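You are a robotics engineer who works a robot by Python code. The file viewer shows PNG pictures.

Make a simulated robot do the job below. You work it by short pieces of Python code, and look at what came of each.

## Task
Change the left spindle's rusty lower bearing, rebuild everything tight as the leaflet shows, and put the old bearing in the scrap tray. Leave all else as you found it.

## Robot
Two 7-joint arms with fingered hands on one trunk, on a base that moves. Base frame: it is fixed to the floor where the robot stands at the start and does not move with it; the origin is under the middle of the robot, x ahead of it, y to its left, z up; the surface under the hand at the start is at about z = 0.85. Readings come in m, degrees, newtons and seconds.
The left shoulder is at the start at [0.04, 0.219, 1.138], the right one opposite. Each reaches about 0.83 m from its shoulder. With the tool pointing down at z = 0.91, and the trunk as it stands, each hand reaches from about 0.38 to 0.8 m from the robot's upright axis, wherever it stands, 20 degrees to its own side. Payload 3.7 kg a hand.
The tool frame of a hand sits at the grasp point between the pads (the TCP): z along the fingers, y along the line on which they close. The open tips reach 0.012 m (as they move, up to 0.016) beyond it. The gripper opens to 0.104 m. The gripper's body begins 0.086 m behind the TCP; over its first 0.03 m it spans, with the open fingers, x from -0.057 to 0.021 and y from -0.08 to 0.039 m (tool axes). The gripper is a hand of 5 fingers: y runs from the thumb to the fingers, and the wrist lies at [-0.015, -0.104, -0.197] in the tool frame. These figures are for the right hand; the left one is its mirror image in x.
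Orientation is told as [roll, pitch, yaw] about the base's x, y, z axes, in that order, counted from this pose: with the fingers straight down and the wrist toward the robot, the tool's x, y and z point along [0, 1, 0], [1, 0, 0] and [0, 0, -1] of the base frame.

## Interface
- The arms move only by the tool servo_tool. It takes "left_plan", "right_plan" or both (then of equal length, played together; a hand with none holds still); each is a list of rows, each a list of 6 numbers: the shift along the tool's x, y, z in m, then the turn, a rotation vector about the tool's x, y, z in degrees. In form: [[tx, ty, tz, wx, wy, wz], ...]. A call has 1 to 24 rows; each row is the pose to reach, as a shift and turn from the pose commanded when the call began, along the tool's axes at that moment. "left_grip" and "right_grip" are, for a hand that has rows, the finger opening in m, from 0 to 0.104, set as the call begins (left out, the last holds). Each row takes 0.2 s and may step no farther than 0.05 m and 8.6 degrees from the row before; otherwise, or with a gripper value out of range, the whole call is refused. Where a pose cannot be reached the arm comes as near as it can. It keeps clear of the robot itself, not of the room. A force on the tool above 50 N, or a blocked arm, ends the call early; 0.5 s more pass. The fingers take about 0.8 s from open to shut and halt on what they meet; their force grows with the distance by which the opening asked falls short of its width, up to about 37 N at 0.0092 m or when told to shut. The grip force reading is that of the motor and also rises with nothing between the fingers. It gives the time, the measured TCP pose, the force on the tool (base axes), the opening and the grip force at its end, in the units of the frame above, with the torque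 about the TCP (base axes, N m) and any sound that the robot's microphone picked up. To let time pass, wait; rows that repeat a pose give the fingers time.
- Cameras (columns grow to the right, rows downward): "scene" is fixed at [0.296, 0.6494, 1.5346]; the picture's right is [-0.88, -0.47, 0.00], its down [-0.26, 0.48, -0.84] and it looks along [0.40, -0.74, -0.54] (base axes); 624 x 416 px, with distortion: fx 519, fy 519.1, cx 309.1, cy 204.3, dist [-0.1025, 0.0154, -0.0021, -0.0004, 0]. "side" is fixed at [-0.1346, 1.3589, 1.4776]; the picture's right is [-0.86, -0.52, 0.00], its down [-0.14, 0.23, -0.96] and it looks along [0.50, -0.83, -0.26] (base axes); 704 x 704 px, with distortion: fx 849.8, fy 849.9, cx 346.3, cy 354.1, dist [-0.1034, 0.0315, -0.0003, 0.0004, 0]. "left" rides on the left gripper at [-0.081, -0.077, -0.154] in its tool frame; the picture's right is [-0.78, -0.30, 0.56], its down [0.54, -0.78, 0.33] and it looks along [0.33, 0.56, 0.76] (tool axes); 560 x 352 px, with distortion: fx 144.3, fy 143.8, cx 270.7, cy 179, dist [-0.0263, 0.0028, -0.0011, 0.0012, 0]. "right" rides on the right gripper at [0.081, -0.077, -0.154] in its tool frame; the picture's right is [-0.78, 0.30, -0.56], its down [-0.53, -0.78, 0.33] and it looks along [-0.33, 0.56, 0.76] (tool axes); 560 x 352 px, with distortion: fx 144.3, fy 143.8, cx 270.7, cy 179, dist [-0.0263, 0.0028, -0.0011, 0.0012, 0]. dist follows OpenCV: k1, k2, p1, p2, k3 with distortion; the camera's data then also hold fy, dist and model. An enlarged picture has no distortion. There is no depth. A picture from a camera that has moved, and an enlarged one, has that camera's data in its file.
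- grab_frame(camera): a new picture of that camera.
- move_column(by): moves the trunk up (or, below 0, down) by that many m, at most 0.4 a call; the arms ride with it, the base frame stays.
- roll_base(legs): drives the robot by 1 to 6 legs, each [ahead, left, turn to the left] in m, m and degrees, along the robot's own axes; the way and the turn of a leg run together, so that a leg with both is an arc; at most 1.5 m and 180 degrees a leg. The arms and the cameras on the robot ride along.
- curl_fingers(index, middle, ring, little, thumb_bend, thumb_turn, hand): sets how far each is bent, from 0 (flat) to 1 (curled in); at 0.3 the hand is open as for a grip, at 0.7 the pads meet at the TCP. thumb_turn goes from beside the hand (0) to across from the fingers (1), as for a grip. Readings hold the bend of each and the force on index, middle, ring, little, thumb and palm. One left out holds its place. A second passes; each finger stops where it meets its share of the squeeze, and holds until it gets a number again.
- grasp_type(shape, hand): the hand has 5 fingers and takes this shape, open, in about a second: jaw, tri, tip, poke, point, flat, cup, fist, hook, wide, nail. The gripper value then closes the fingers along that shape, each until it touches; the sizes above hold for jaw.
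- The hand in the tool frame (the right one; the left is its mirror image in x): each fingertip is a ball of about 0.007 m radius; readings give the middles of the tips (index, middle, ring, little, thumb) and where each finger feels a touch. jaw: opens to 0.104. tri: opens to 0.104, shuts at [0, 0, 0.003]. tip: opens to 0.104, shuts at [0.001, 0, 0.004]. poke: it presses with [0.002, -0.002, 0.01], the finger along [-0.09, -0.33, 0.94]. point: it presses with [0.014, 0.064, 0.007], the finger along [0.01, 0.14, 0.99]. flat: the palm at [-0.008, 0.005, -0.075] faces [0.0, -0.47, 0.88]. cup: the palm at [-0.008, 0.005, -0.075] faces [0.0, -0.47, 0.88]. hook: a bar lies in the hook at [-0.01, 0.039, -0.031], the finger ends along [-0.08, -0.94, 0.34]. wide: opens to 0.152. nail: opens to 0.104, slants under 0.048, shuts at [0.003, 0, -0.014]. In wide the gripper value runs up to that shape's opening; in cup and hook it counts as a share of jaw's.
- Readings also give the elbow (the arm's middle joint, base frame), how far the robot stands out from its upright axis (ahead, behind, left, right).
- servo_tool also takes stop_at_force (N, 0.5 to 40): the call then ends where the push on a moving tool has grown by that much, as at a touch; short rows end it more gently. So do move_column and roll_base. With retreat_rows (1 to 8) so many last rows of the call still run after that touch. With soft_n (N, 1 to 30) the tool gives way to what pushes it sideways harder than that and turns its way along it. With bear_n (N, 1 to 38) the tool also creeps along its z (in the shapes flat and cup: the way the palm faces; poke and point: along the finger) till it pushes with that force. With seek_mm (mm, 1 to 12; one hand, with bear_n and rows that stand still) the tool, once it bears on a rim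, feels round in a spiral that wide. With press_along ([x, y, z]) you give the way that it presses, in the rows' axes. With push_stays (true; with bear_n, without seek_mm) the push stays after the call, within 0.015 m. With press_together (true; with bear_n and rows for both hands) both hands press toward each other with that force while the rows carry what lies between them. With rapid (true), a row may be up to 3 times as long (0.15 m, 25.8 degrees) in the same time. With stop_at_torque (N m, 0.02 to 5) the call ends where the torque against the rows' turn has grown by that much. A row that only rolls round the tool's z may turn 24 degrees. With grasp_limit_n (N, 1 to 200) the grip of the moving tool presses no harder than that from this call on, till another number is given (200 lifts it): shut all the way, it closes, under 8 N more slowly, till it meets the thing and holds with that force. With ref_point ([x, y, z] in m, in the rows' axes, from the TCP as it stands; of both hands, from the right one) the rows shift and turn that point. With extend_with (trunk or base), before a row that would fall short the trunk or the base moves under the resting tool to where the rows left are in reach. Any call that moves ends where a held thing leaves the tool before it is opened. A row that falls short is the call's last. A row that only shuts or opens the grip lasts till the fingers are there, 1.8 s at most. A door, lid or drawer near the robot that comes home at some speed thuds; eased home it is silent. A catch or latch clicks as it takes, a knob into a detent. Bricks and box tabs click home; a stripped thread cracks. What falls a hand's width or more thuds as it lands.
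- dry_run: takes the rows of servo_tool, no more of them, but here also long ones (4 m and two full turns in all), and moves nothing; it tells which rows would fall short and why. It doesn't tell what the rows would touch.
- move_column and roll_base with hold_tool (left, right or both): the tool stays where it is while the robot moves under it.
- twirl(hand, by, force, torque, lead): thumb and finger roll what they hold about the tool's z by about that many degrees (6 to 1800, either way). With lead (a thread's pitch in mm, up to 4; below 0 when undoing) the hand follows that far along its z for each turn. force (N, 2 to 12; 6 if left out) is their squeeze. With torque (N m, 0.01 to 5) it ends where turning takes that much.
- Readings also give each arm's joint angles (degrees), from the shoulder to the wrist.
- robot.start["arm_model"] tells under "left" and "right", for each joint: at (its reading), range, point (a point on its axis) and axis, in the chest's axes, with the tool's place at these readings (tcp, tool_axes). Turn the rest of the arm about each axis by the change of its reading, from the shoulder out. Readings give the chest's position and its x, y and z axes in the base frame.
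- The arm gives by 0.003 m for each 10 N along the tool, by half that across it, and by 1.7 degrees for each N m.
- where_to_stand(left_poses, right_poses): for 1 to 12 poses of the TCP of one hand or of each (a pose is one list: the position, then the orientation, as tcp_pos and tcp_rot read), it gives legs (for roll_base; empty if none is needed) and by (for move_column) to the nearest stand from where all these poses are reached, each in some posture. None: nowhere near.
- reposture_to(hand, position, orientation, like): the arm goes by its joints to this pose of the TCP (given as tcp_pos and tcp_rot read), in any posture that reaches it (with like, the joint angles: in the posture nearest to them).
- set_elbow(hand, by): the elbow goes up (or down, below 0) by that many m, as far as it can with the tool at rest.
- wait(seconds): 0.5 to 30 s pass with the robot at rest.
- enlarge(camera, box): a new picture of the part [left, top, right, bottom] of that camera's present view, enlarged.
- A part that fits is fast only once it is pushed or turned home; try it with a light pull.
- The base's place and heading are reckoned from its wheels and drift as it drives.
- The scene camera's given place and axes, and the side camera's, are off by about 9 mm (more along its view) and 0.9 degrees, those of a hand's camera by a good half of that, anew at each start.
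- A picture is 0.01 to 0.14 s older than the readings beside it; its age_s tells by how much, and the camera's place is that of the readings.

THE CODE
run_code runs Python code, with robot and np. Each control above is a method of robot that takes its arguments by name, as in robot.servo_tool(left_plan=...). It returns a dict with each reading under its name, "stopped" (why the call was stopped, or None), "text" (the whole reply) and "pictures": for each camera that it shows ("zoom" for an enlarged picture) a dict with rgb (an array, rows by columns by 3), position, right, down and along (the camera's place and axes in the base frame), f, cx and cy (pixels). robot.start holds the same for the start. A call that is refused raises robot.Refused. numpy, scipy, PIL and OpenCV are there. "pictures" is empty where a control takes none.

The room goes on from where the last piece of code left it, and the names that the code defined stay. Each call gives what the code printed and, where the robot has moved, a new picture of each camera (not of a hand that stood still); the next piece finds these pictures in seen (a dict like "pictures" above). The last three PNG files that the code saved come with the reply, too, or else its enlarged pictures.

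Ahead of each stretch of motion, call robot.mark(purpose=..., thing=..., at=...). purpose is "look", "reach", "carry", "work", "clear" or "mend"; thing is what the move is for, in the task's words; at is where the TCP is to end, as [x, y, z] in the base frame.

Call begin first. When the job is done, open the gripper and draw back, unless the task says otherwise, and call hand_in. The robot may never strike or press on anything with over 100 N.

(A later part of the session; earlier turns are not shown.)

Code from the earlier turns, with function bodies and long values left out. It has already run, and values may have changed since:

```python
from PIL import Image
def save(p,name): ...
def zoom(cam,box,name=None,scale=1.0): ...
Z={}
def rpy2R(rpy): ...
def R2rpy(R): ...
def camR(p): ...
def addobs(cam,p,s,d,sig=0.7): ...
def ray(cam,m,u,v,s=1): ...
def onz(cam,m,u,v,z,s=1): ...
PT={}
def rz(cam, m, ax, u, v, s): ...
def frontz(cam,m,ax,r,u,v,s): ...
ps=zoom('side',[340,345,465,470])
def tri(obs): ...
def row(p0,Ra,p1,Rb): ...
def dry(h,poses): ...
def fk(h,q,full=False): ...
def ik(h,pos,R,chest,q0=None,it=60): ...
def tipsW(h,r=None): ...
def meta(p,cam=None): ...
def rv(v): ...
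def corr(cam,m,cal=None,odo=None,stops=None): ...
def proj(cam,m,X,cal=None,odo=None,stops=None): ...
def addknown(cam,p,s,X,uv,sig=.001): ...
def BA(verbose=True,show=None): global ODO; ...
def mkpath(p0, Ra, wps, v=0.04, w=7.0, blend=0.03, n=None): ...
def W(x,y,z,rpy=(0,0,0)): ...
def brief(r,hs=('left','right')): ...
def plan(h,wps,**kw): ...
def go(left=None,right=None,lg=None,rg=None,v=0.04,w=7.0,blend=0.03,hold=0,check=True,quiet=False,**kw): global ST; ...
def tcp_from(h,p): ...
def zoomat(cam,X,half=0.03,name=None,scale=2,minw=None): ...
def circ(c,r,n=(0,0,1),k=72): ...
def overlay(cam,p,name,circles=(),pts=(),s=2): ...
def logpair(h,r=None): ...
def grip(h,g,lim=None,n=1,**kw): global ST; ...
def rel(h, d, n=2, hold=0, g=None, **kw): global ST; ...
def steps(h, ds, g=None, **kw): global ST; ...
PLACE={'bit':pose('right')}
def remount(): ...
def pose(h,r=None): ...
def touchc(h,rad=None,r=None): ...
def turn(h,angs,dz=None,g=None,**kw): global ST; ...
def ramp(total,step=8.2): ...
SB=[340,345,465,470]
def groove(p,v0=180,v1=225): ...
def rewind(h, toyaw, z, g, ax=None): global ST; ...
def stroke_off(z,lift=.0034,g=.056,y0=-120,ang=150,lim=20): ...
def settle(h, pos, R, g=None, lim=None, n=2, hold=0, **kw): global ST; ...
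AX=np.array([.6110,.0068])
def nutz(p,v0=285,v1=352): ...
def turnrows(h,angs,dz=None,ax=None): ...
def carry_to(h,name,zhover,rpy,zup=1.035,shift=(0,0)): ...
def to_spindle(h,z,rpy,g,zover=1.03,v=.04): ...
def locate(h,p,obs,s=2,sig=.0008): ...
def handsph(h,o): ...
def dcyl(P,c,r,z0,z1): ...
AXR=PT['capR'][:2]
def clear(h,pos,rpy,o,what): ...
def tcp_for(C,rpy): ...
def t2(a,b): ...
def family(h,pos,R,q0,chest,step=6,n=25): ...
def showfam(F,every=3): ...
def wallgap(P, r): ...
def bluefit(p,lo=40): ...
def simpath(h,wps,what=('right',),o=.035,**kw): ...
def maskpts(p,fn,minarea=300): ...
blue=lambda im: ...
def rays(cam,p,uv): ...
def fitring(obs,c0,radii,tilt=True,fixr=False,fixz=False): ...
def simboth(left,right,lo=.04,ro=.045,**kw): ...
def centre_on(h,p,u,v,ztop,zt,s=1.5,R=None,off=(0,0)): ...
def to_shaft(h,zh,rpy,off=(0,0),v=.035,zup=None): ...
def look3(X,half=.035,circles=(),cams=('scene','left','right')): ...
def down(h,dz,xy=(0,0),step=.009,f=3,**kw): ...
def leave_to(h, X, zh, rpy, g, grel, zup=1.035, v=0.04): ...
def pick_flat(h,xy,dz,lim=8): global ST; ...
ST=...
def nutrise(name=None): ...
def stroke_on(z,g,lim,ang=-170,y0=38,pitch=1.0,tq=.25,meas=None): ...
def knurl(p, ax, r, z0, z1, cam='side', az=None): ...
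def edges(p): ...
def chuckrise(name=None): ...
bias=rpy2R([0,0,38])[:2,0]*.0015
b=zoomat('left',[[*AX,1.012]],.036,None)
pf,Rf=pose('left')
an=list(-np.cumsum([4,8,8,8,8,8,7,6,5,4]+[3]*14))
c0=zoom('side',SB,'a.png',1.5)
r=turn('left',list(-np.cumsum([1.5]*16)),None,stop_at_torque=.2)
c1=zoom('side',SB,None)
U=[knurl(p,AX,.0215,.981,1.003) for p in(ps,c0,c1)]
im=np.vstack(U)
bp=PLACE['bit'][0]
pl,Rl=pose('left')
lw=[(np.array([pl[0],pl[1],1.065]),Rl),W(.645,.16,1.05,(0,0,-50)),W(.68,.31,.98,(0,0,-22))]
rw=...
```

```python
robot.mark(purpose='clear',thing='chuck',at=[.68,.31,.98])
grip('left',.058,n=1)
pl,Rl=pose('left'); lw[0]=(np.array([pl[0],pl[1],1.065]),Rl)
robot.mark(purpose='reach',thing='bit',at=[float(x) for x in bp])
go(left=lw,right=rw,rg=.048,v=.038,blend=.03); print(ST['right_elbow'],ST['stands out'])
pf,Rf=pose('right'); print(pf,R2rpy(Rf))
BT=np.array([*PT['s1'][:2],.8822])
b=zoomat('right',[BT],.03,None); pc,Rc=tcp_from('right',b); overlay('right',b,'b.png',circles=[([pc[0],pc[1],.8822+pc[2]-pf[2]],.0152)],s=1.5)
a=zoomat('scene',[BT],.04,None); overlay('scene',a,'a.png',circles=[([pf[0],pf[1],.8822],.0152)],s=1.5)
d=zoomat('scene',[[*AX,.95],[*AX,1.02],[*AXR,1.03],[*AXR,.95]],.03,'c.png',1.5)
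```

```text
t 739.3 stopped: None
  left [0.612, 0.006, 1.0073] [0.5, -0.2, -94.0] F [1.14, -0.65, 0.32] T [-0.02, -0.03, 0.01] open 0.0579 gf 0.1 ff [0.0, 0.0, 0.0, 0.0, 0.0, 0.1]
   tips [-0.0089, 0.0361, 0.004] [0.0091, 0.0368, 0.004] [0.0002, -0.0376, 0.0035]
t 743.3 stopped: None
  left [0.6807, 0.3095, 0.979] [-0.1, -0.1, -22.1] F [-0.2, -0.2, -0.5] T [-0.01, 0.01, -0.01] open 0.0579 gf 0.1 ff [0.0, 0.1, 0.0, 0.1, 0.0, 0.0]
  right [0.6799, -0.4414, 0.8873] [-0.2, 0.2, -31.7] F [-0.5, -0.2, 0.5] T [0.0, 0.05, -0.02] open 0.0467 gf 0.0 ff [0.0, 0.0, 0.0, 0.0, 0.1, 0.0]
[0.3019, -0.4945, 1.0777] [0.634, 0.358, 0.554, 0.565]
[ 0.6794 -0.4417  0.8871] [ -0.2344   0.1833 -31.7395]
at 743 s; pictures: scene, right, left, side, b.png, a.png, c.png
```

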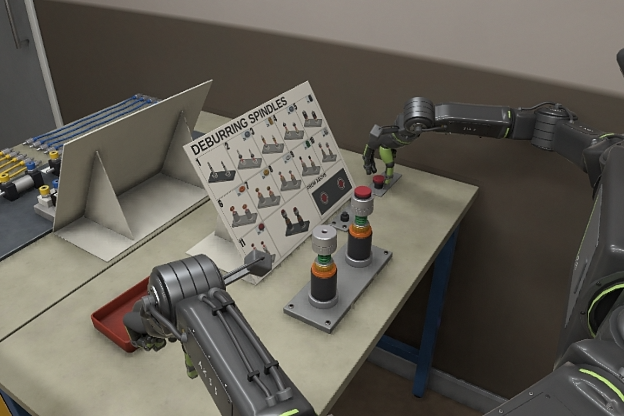

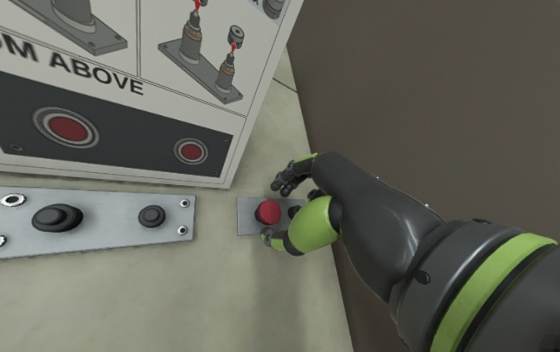

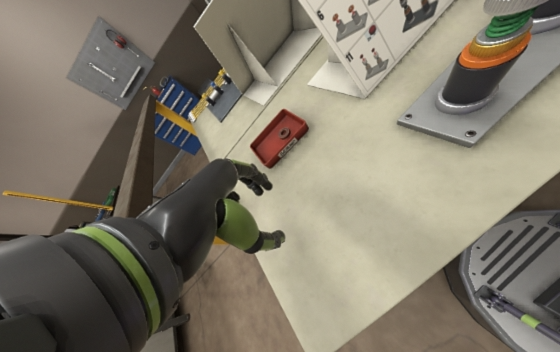

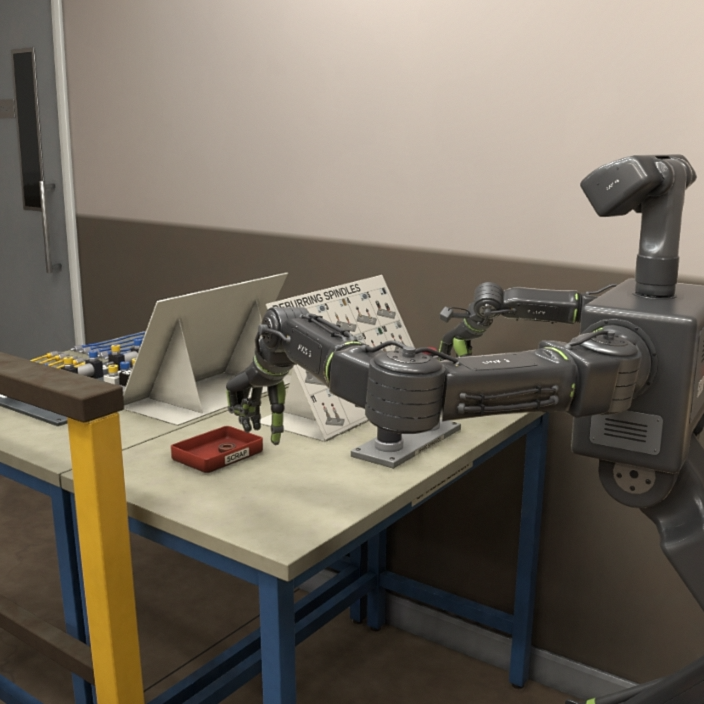

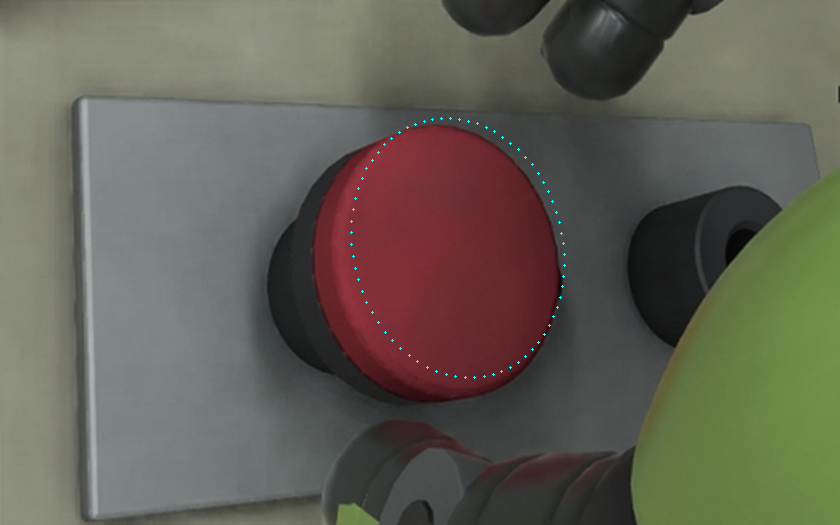

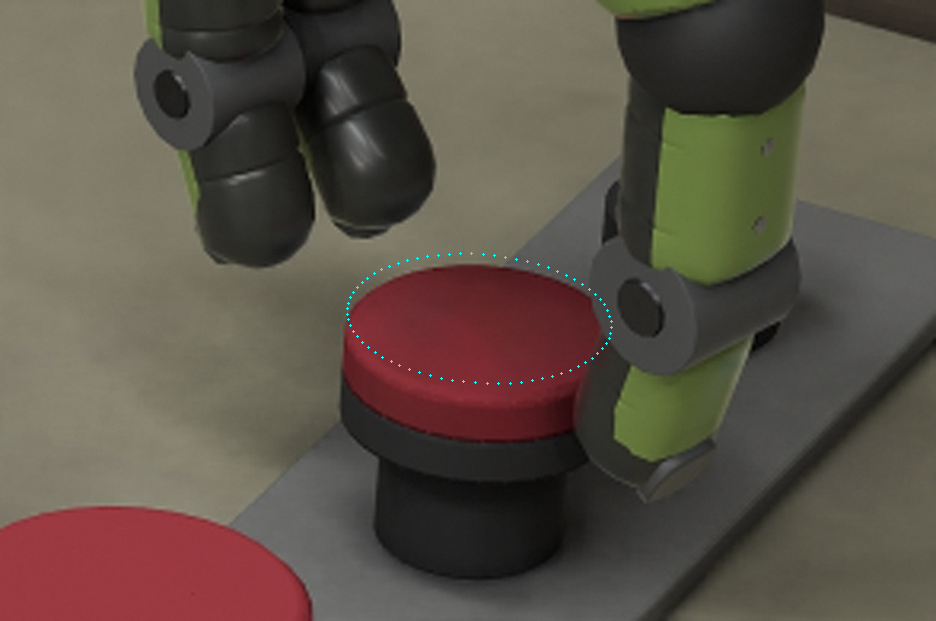

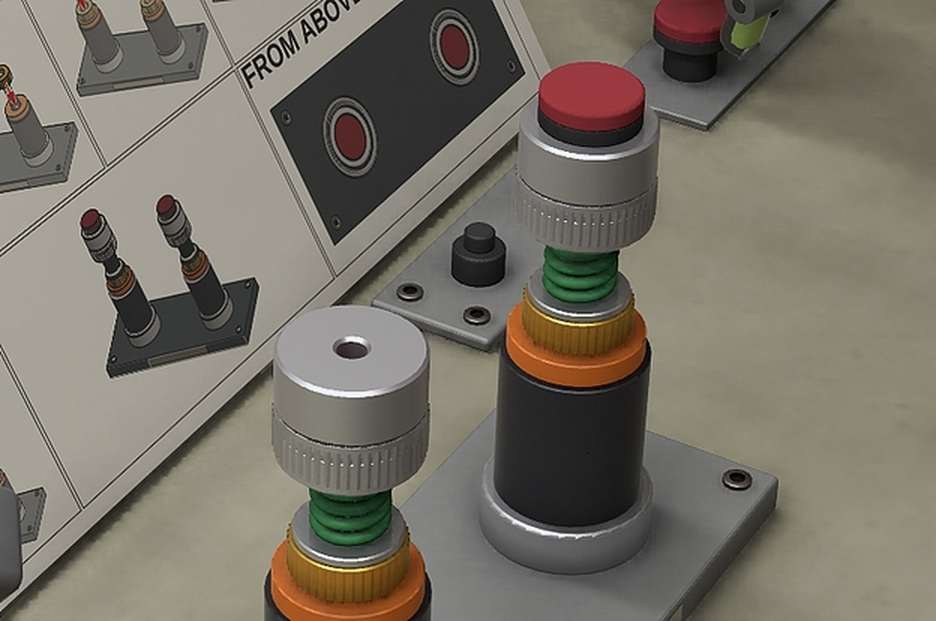

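```python
steps('right',[[-.0006,.0014,-.004],[-.0008,.0018,-.0062]],g=.04)
grip('right',0.0,20,n=2); touchc('right'); pf,Rf=pose('right'); ZG=pf[2]; print(pf)
T=ST['right_touch']; assert T[0] and T[1] and T[4]
robot.mark(purpose='carry',thing='bit',at=[AX[0],AX[1],1.0285])
steps('right',[[0,0,z] for z in(.003,.008,.015,.023,.029)],stop_at_force=15); touchc('right')
pf,Rf=pose('right'); print(pf,R2rpy(Rf))
a=zoomat('scene',[pf-[0,0,.015]],.04,'a.png',1.5)
rS=(0,0,15)
wps=[(pf+[0,0,.045],Rf),W(.675,-.33,1.04,(0,0,-15)),W(.655,-.21,1.10,(0,0,-3)),W(AX[0]+.004,AX[1]-.03,1.095,(0,0,11)),W(AX[0],AX[1],1.07,rS),W(AX[0],AX[1],1.052,rS)]
rows=simpath('right',wps,what=('right',),v=.036,blend=.04)
```

```text
t 744.2 stopped: None
  right [0.6782, -0.4389, 0.8805] [-0.2, 0.2, -31.7] F [-0.2, -0.7, 0.8] T [0.0, -0.03, -0.01] open 0.0386 gf 0.0 ff [0.0, 0.0, 0.0, 0.1, 0.1, 0.1]
t 745.9 stopped: None
  right [0.6779, -0.4389, 0.8804] [-0.2, 0.2, -31.7] F [-0.49, 0.2, -0.03] T [0.01, -0.01, -0.01] open 0.0242 gf 20.2 ff [8.8, 8.9, 0.1, 0.0, 17.9, 0.1]
   tips [0.0091, 0.018, 0.004] [-0.0081, 0.0187, 0.003] [-0.0003, -0.0196, 0.0031]
   touch centre [-1.1  0.8 15.9] z [4.  3.  3.4]
[ 0.678  -0.4391  0.8806]
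t 747.5 stopped: None
  right [0.6788, -0.4389, 0.9106] [-0.2, 0.2, -31.7] F [-0.1, -0.1, 0.5] T [-0.01, -0.02, -0.01] open 0.0239 gf 20.0 ff [10.3, 9.7, 0.1, 0.1, 19.0, 0.0]
   touch centre [-1.3  0.9 15.6] z [4.  2.7 2.5]
[ 0.6784 -0.4386  0.9095] [ -0.1873   0.1636 -31.7638]
[ 0.678 -0.439  0.926] [  67.   63.  -62.   90. -131.   77. -123.] el [ 0.308 -0.493  1.088] m 33 err 0.0 {'right': (150, 25)}
[ 0.678 -0.431  0.959] [  71.   63.  -60.   91. -129.   81. -125.] el [ 0.313 -0.492  1.097] m 34 err 0.0 {'right': (158, 25)}
[ 0.677 -0.405  0.981] [  73.   62.  -60.   93. -127.   83. -127.] el [ 0.32  -0.489  1.102] m 32 err 0.0 {'right': (151, 25)}
[ 0.677 -0.379  1.002] [  75.   60.  -59.   95. -125.   86. -129.] el [ 0.329 -0.484  1.107] m 29 err 0.0 {'right': (149, 25)}
[ 0.676 -0.352  1.023] [  78.   58.  -58.   96. -124.   88. -131.] el [ 0.34  -0.477  1.113] m 27 err 0.0 {'right': (153, 25)}
[ 0.673 -0.324  1.042] [  80.   55.  -58.   97. -122.   91. -132.] el [ 0.351 -0.469  1.118] m 24 err 0.0 {'right': (157, 5)}
[ 0.669 -0.294  1.058] [  82.   52.  -58.   99. -121.   93. -132.] el [ 0.364 -0.459  1.124] m 22 err 0.0 {'right': (133, 4)}
[ 0.664 -0.264  1.073] [  84.   49.  -58.  100. -120.   96. -131.] el [ 0.377 -0.448  1.13 ] m 19 err 0.0 {'right': (109, 4)}
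[ 0.659 -0.234  1.087] [  87.   46.  -58.  100. -118.   98. -131.] el [ 0.391 -0.434  1.138] m 17 err 0.0 {'right': (89, 4)}
[ 0.653 -0.202  1.097] [  88.   42.  -58.  101. -118.  100. -129.] el [ 0.404 -0.419  1.143] m 15 err 0.0 {'right': (73, 4)}
[ 0.646 -0.169  1.099] [  89.   39.  -58.  102. -117.  101. -128.] el [ 0.416 -0.403  1.146] m 14 err 0.0 {'right': (60, 4)}
[ 0.639 -0.136  1.098] [  89.   35.  -59.  103. -118.  101. -126.] el [ 0.428 -0.385  1.147] m 14 err 0.0 {'right': (57, 4)}
[ 0.632 -0.102  1.097] [  90.   31.  -60.  103. -118.  101. -124.] el [ 0.439 -0.365  1.149] m 14 err 0.0 {'right': (56, 4)}
[ 0.625 -0.069  1.096] [  90.   26.  -61.  102. -118.  102. -122.] el [ 0.449 -0.344  1.152] m 13 err 0.0 {'right': (65, 4)}
[ 0.618 -0.036  1.095] [  91.   22.  -62.  101. -119.  101. -121.] el [ 0.458 -0.321  1.154] m 14 err 0.0 {'right': (85, 4)}
[ 0.613 -0.006  1.081] [  90.   19.  -63.  101. -120.  100. -121.] el [ 0.464 -0.303  1.148] m 15 err 0.0 {'right': (101, 4)}
[0.611 0.007 1.063] [  88.   18.  -65.  101. -121.   98. -121.] el [ 0.466 -0.297  1.138] m 17 err 0.0 {'right': (103, 15)}
[0.611 0.007 1.052] [  87.   18.  -65.  102. -122.   97. -121.] el [ 0.465 -0.299  1.131] m 18 err 0.0 {'right': (95, 15)}
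at 748 s; pictures: scene, right, side, a.png
```

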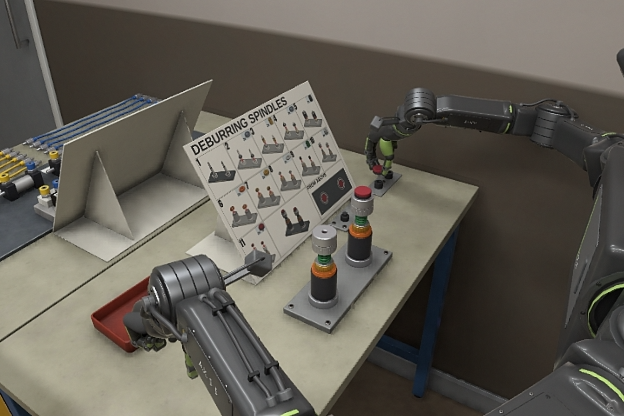

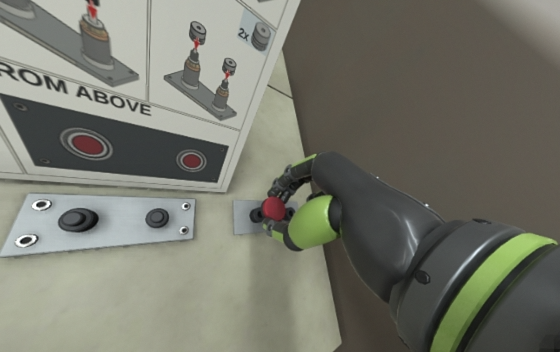

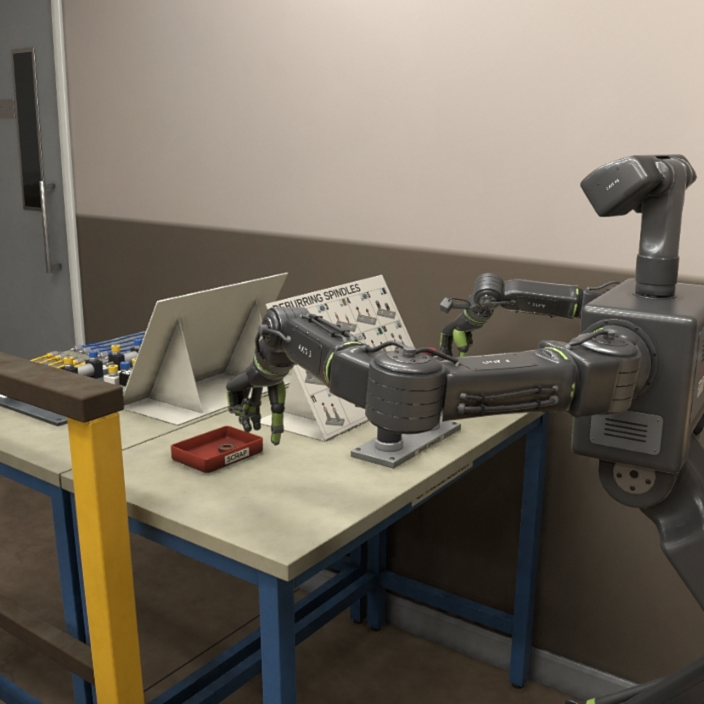

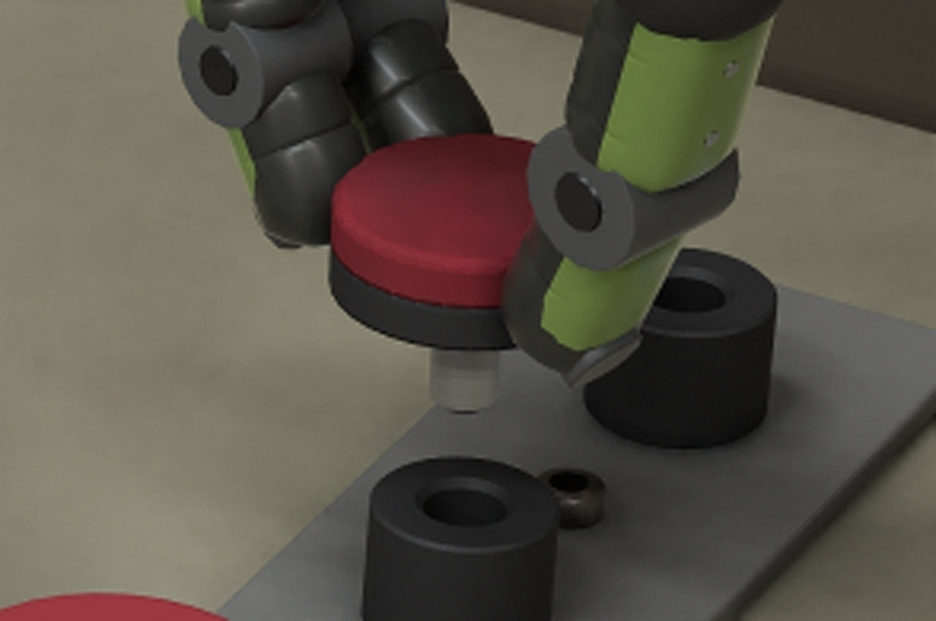

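```python
T0=AX+[-.0006,.0006]; wps[-2]=W(T0[0],T0[1],1.07,rS); wps[-1]=W(T0[0],T0[1],1.051,rS)
go(right=wps,v=.036,blend=.04); touchc('right')
pf,Rf=pose('right'); print('tcp',pf,R2rpy(Rf)); zt=pf[2]+(.8822-ZG)
cs=[([*AX,1.0184],.0203),([*AX,1.0184],.005),([*AX,zt],.0152),([*AX,zt-.011],.0157),([*AX,zt-.0265],.004)]
a,b=look3([[*AX,1.034]],.03,cs,cams=('scene','right'))
d=zoomat('side',[[*AX,1.034]],.035,None); overlay('side',d,'c.png',circles=cs,s=1)
```

```text
t 752.2 stopped: None
  right [0.6119, 0.0064, 1.0508] [0.0, -0.1, 14.7] F [-0.2, -0.1, 0.5] T [-0.04, 0.04, -0.02] open 0.0232 gf 20.1 ff [9.1, 9.8, 0.1, 0.1, 18.1, 0.0]
   touch centre [-2.5  0.6 15.5] z [4.2 2.8 3.3]
tcp [0.6116 0.0067 1.0499] [-0.0334 -0.1556 14.6975]
at 752 s; pictures: scene, right, side, a.png, b.png, c.png
```

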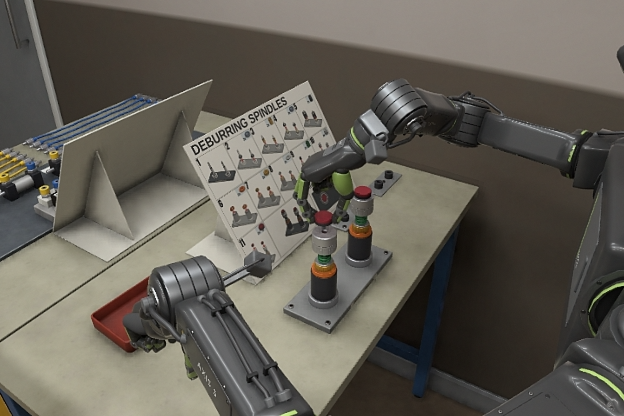

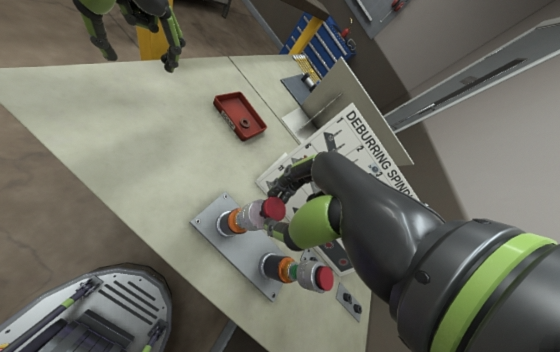

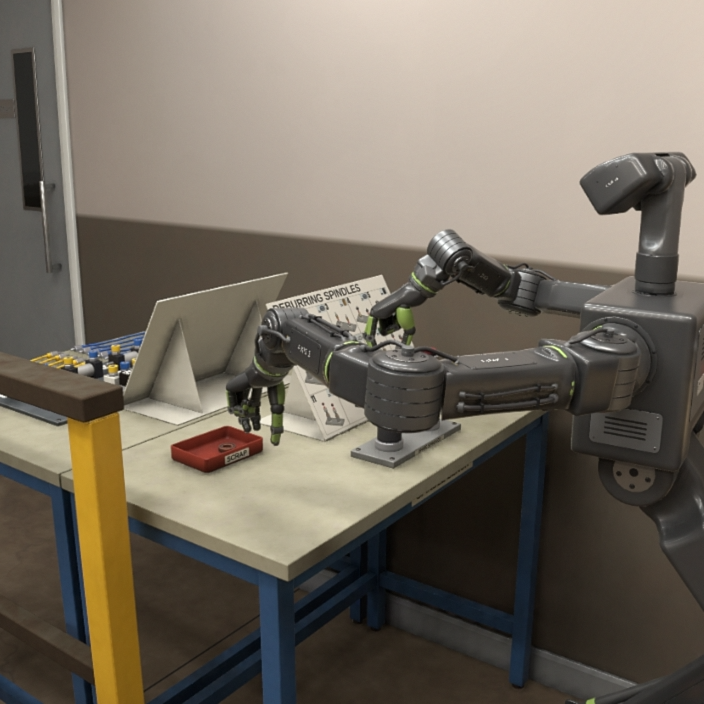

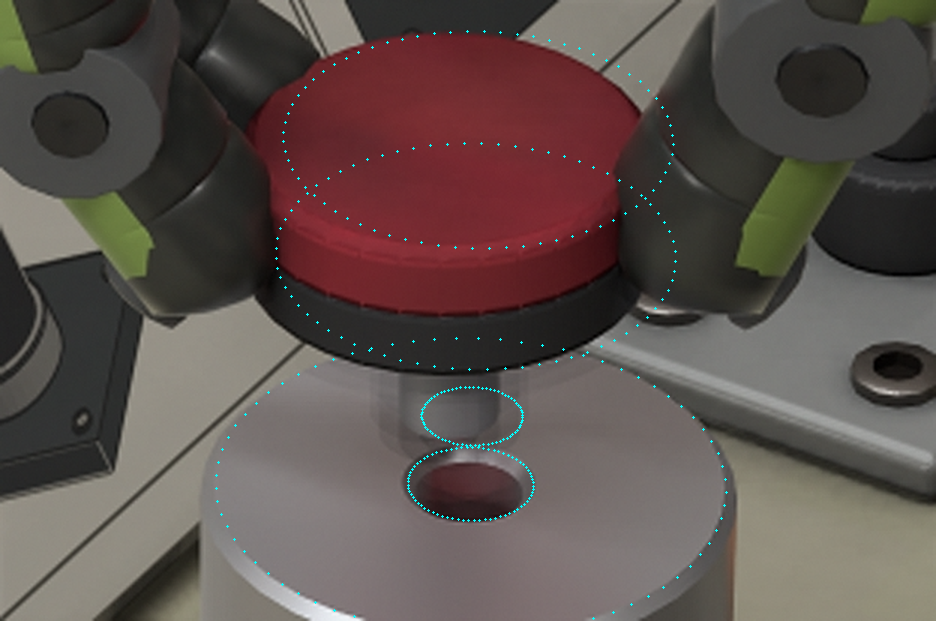

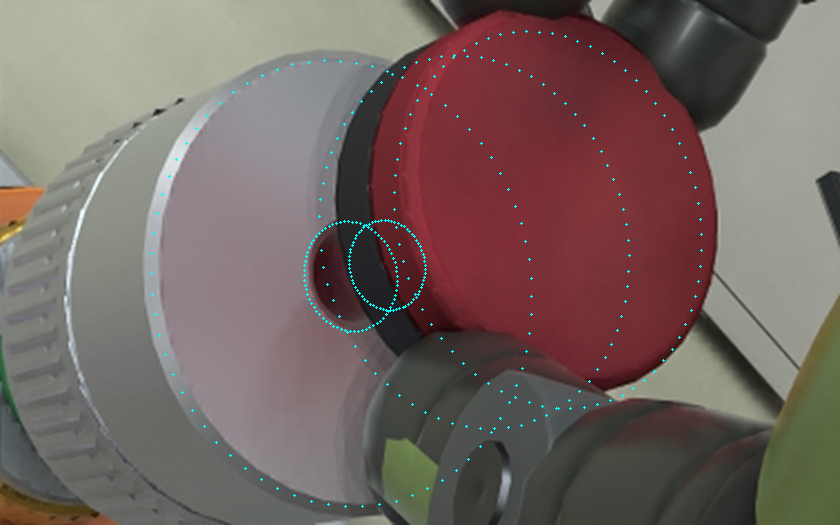

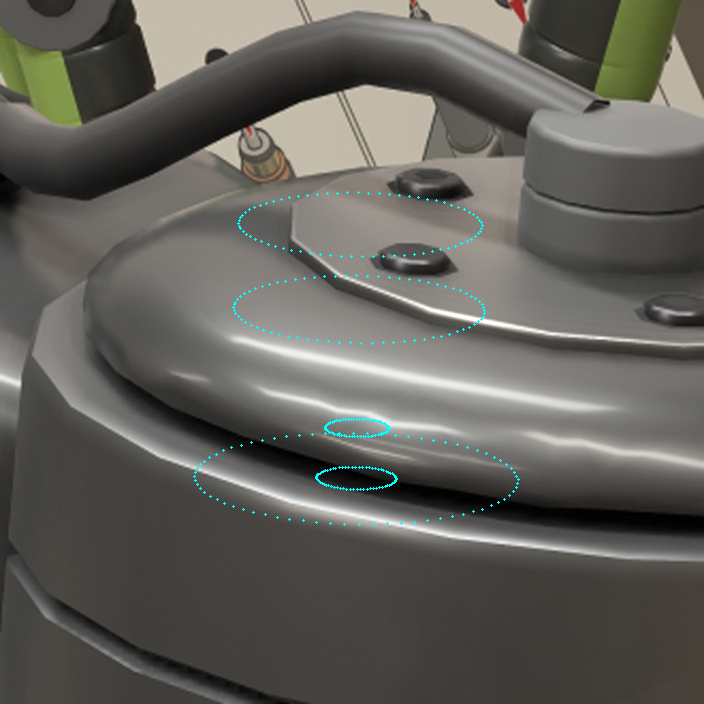

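```python
steps('right',[[-.0015,0,-.0015]]+[[-.0019,0,-z] for z in(.004,.0065,.009,.012,.016,.019,.021,.023,.025)],stop_at_force=5); touchc('right')
pf,Rf=pose('right'); print('tcp',pf,R2rpy(Rf)); print([k for k in ST if k not in robot.start])
cs=[([*AX,1.0184],.0203),([*AX,1.0295],.0152),([*AX,1.0185],.0157)]
a,b=look3([[*AX,1.025]],.03,cs,cams=('scene','right'))
```

```text
t 754.9 stopped: stopped in row 10 (right hand): the force on the tool changed by as much as was asked; the commanded pose now lies on the row's line, as far along as the tool got
  right [0.6103, 0.0056, 1.0294] [0.0, -0.1, 14.7] F [-1.0, 1.4, 1.1] T [0.01, -0.03, 0.01] open 0.0234 gf 20.0 ff [9.8, 9.6, 0.0, 0.1, 18.3, 0.0]
   touch centre [ 0.5  1.4 15.8] z [4.3 3.9 3.6]
tcp [0.6104 0.006  1.029 ] [-0.0377 -0.1819 14.7597]
['right_touch', "right joints allow a turn about the tool's z of", 'stops so far', 'stopped in row 10 (right hand)']
at 755 s; pictures: scene, right, side, a.png, b.png
```

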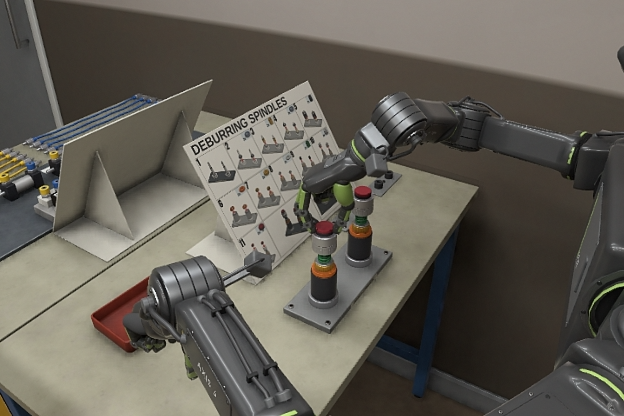

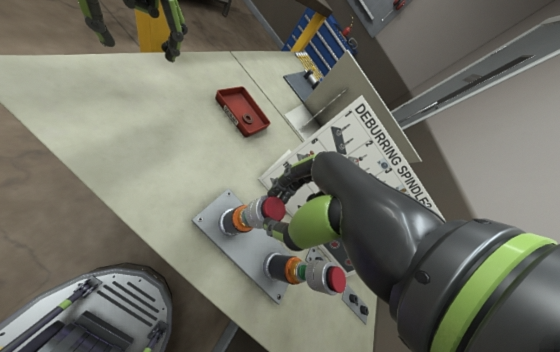

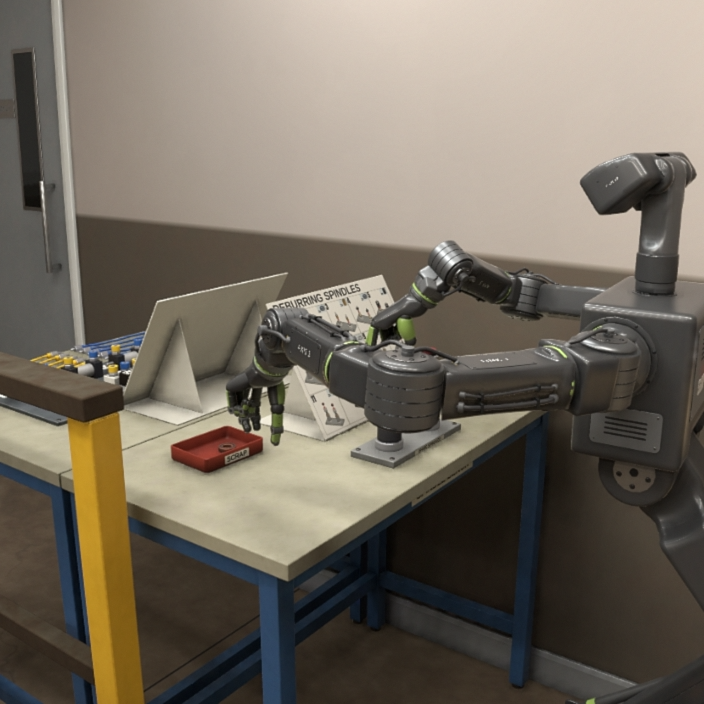

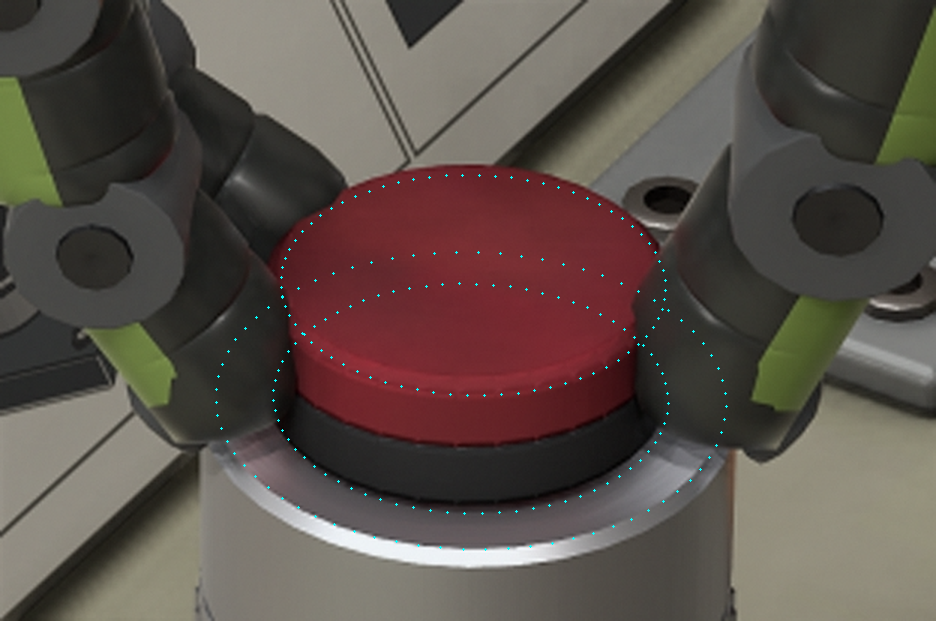

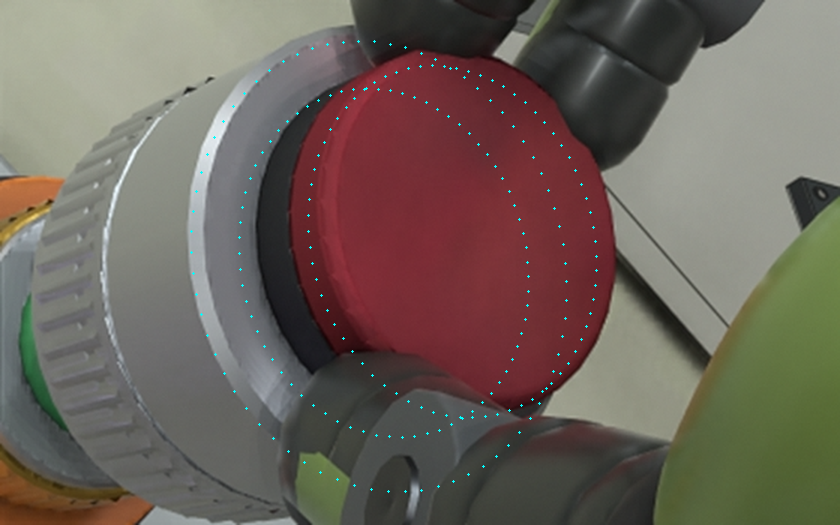

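```python
robot.mark(purpose='work',thing='bit',at=[AX[0],AX[1],1.027])
steps('right',[[0,0,-z] for z in(.001,.002,.003,.004,.005,.006)],stop_at_force=14); print(ST.get('right_touch')); print([k for k in ST if k not in robot.start])
pf,Rf=pose('right'); print('tcp',pf,R2rpy(Rf))
a,b=look3([[*AX,1.025]],.03,cs,cams=('scene','right'))
```

```text
t 756.3 stopped: None
  right [0.6108, 0.0061, 1.0278] [0.1, -0.8, 14.7] F [-0.1, 0.9, 11.2] T [0.02, -0.18, 0.02] open 0.0237 gf 20.4 ff [13.0, 14.1, 0.0, 0.0, 19.4, 0.1]
[[0.0064, 0.0163, 0.0053], [-0.0081, 0.0154, 0.0062], None, None, [0.0011, -0.015, 0.0036]]
['right_touch', "right joints allow a turn about the tool's z of", 'stops so far']
tcp [0.6107 0.0065 1.0283] [ 0.0446 -0.8482 14.7707]
at 756 s; pictures: scene, side, a.png, b.png
```

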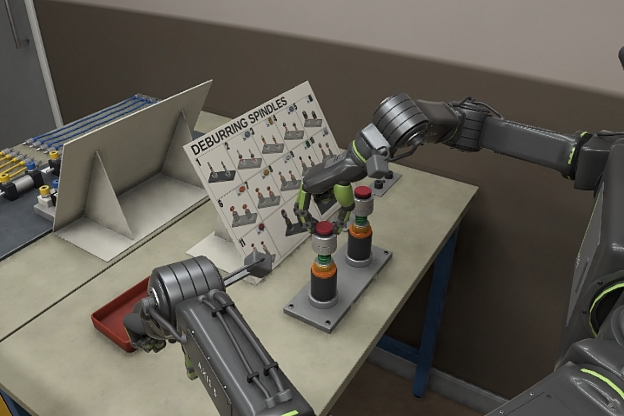

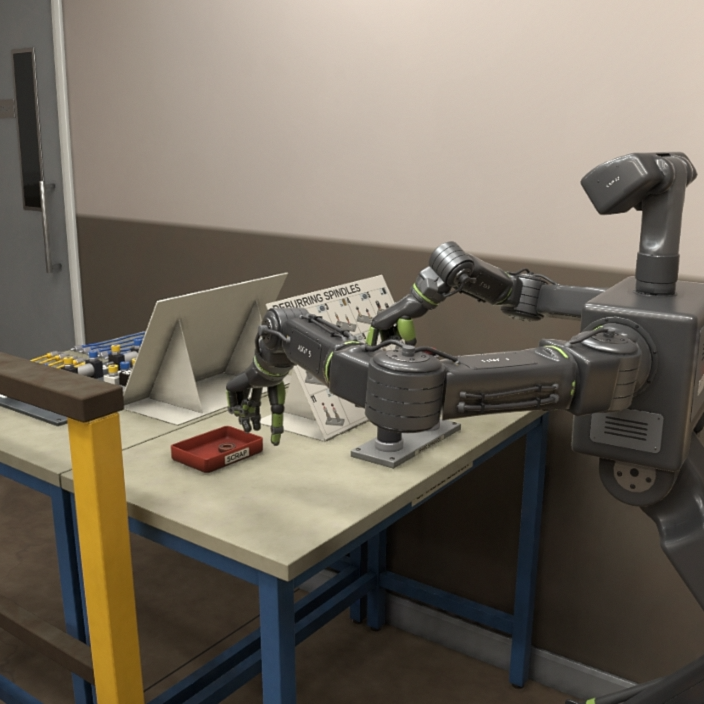

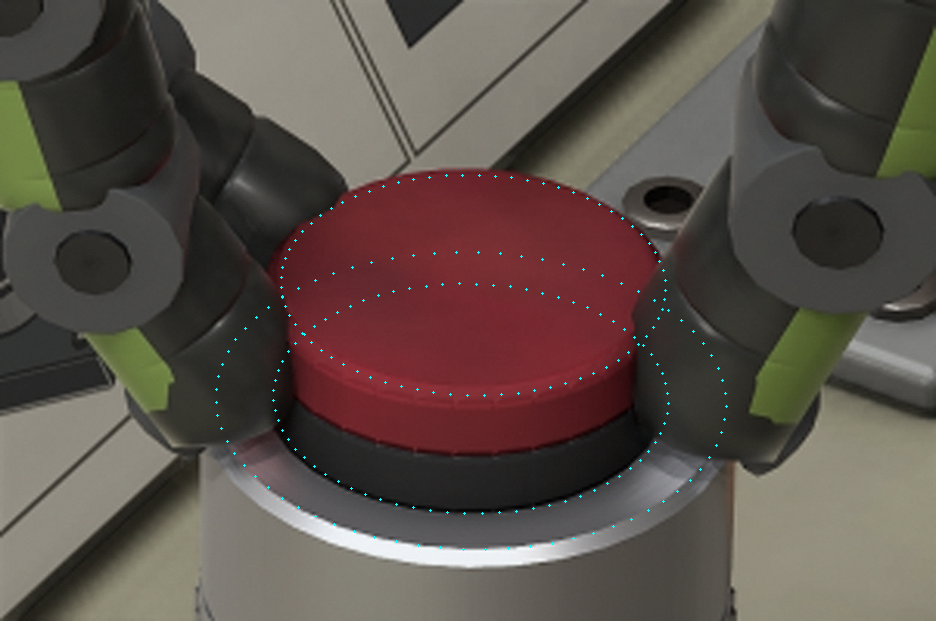

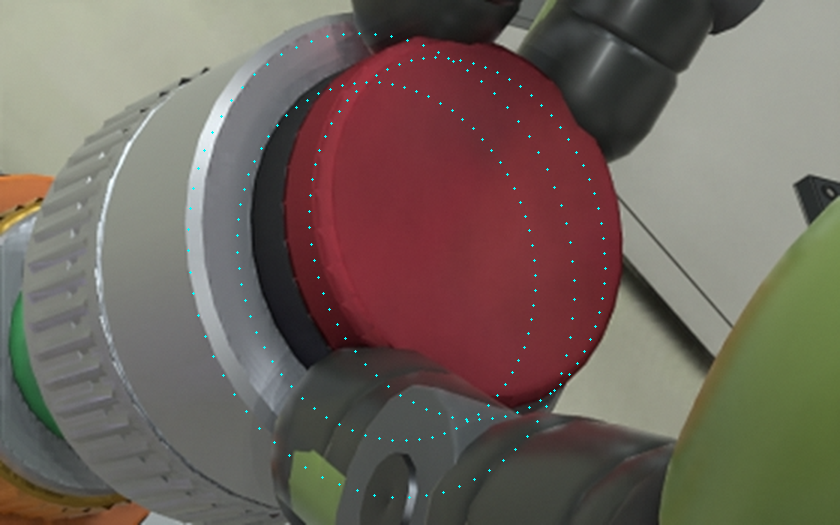

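```python
print(pose('right'))
print({k:v for k,v in ST.items() if k not in('pictures','text')} if isinstance(ST,dict) else ST)
```

```text
(array([0.6107, 0.0065, 1.0283]), array([[-0.255 ,  0.9668,  0.0141],
       [ 0.967 ,  0.2549,  0.0045],
       [ 0.0008,  0.0148, -0.9999]]))
{'stopped': None, 'time_s': 756.3, 'left_tcp_pos': [0.6801, 0.3121, 0.9786], 'left_tcp_rot': [-0.1, -0.2, -22.1], 'left_wrist_force': [-0.1, 0.0, -0.6], 'left_torque': [0.0, 0.0, -0.01], 'left_opening': 0.0579, 'left_grasp_force': 0.1, 'left_shape': 'tri', 'left_bend': [0.47, 0.47, 0.95, 0.96, 0.48, 1.0], 'left_finger forces': [0.1, 0.1, 0.0, 0.0, 0.1, 0.1], 'left_fingertips': [[-0.0089, 0.0361, 0.004], [0.0091, 0.0368, 0.004], [0.0253, -0.007, -0.0544], [0.0359, -0.0086, -0.0615], [0.0002, -0.0376, 0.0035]], 'left_joint angles': [96.8, 61.9, -93.2, 91.5, 87.9, -55.8, 8.8], 'left_elbow': [0.3258, 0.4905, 1.1614], 'right_tcp_pos': [0.6108, 0.0061, 1.0278], 'right_tcp_rot': [0.1, -0.8, 14.7], 'right_wrist_force': [-0.1, 0.9, 11.2], 'right_torque': [0.02, -0.18, 0.02], 'right_opening': 0.0237, 'right_grasp_force': 20.4, 'right_shape': 'tri', 'right_bend': [0.61, 0.62, 1.0, 1.0, 0.6, 1.0], 'right_finger forces': [13.0, 14.1, 0.0, 0.0, 19.4, 0.1], 'right_fingertips': [[0.0091, 0.018, 0.004], [-0.0089, 0.018, 0.0027], [-0.0251, -0.0039, -0.066], [-0.0364, -0.0062, -0.0715], [0.0012, -0.0191, 0.0024]], 'right_touch': [[0.0064, 0.0163, 0.0053], [-0.0081, 0.0154, 0.0062], None, None, [0.0011, -0.015, 0.0036]], 'right_joint angles': [84.4, 19.6, -67.9, 105.0, -125.2, 94.7, -118.3], 'right_elbow': [0.4617, -0.3075, 1.118], "right joints allow a turn about the tool's z of": [130.0, -40.0], 'trunk travel left (down, up)': [-0.38, 0.091], 'robot x, y, heading': [0.1192, 0.0022, 0.4], 'stands out': [0.634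, 0.356, 0.557, 0.373], 'chest position': [0.1192, 0.0021, 1.1415], 'chest axes': [[1.0, 0.0021, -0.0013], [-0.0021, 1.0, -0.0016], [0.0013, 0.0016, 1.0]], 'stops so far': 1}
at 756 s; pictures: none, as the robot has not moved
```

```python
print(cs)
X=np.array([AX[0],AX[1],1.018])
ps_=look3([X],.028,cs,cams=('scene','right'))
print(type(Z), list(Z.keys()))
```

```text
[([np.float64(0.611), np.float64(0.0068), 1.0184], 0.0203), ([np.float64(0.611), np.float64(0.0068), 1.0295], 0.0152), ([np.float64(0.611), np.float64(0.0068), 1.0185], 0.0157)]
<class 'dict'> ['L1', 'R1', 'S1', 'sideL', 'sideR', 'sceneL', 'L2', 'R2', 'L3', 'Lt', 'Rt', 'R3', 'R4', 'L4', 'r', 'l', 'r0', 's', 'r2', 'r3', 'l0', 'rs', 'sc', 'sd', 'washer_ref', 'washer_ref2']
at 756 s; pictures: a.png, b.png
```

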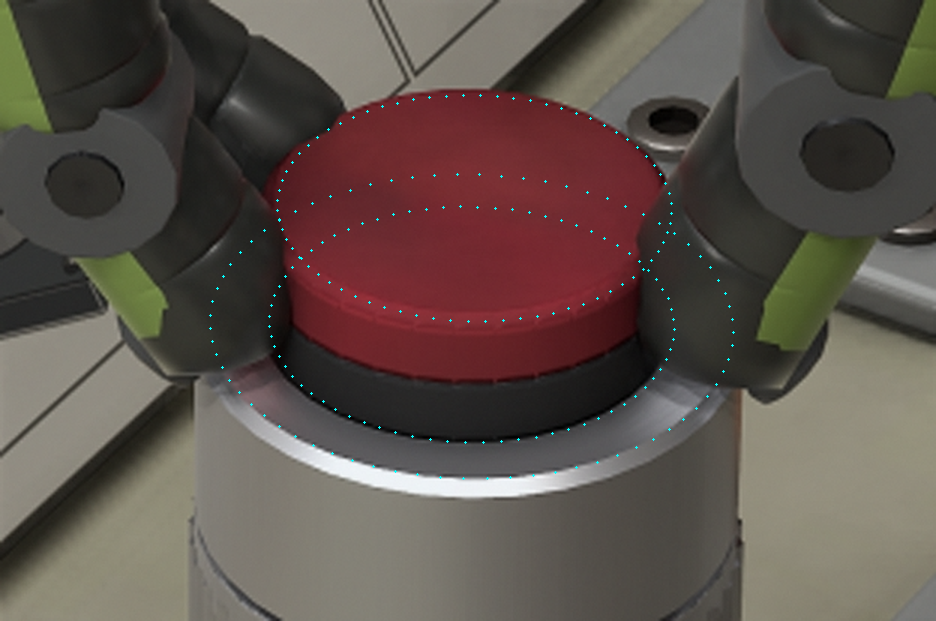

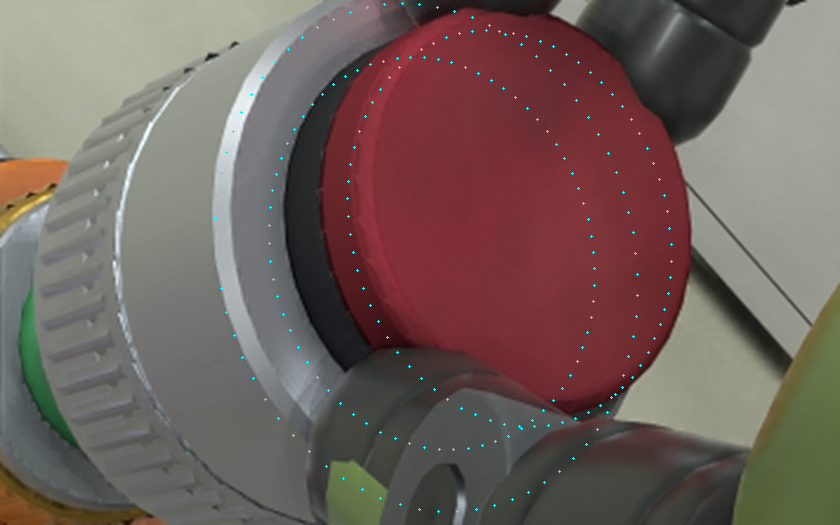

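```python
robot.mark(purpose='work',thing='bit in the left chuck (light pull check)',at=[0.611,0.0065,1.030])
steps('right',[(0,0,.002),(0,0,.004),(0,0,.005),(0,0,.005),(0,0,.005)])
ps_=look3([X],.028,cs,cams=('scene',))
```

```text
t 757.4 stopped: None
  right [0.6107, 0.006, 1.0282] [0.1, -0.3, 14.6] F [0.26, 2.2, 2.81] T [0.03, -0.06, -0.01] open 0.0236 gf 20.1 ff [10.4, 11.4, 0.0, 0.1, 18.2, 0.1]
at 757 s; pictures: scene, side, a.png
```

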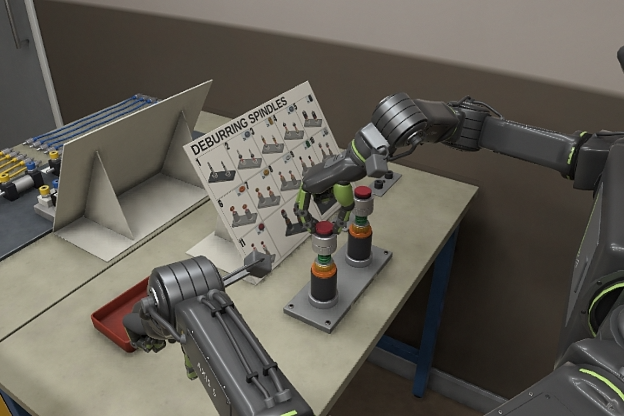

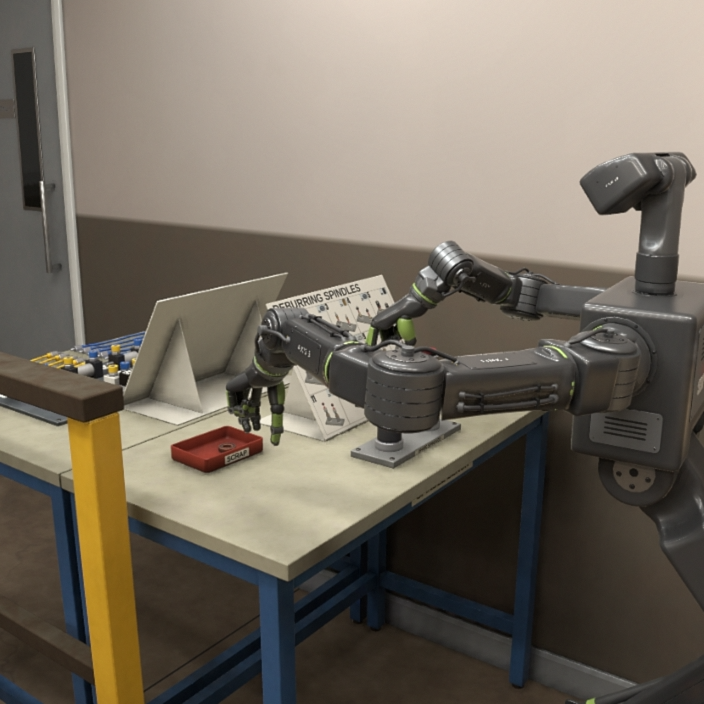

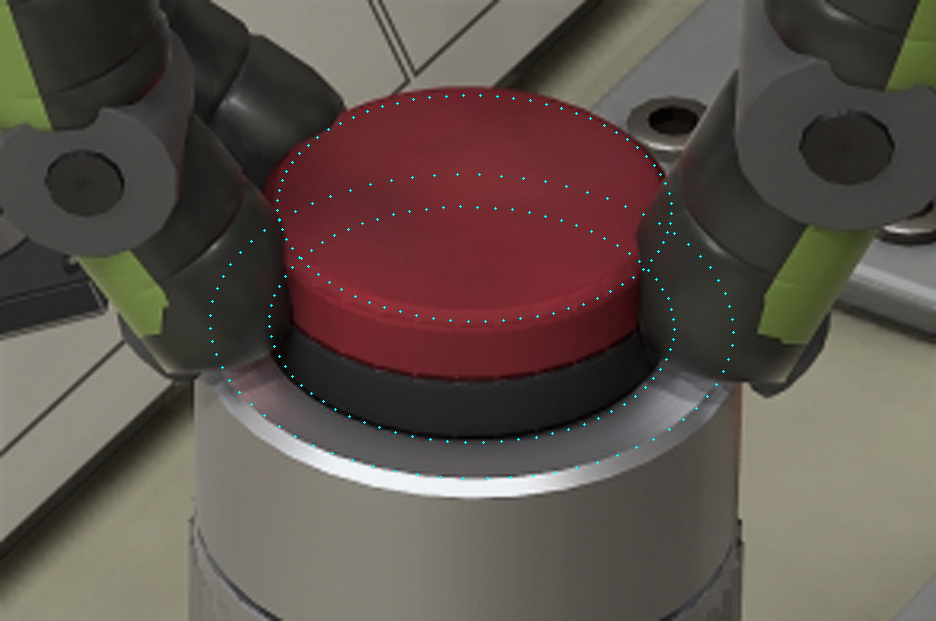

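```python
steps('right',[(0,0,.0015),(0,0,.003),(0,0,.003),(0,0,.003)])
ps_=look3([X],.028,cs,cams=('scene',))
```

```text
t 758.5 stopped: None
  right [0.6102, 0.0063, 1.0309] [0.0, -0.2, 14.7] F [0.41, 1.05, -0.46] T [0.02, 0.01, -0.01] open 0.0236 gf 19.3 ff [10.1, 9.2, 0.0, 0.1, 17.4, 0.0]
at 759 s; pictures: scene, side, a.png
```

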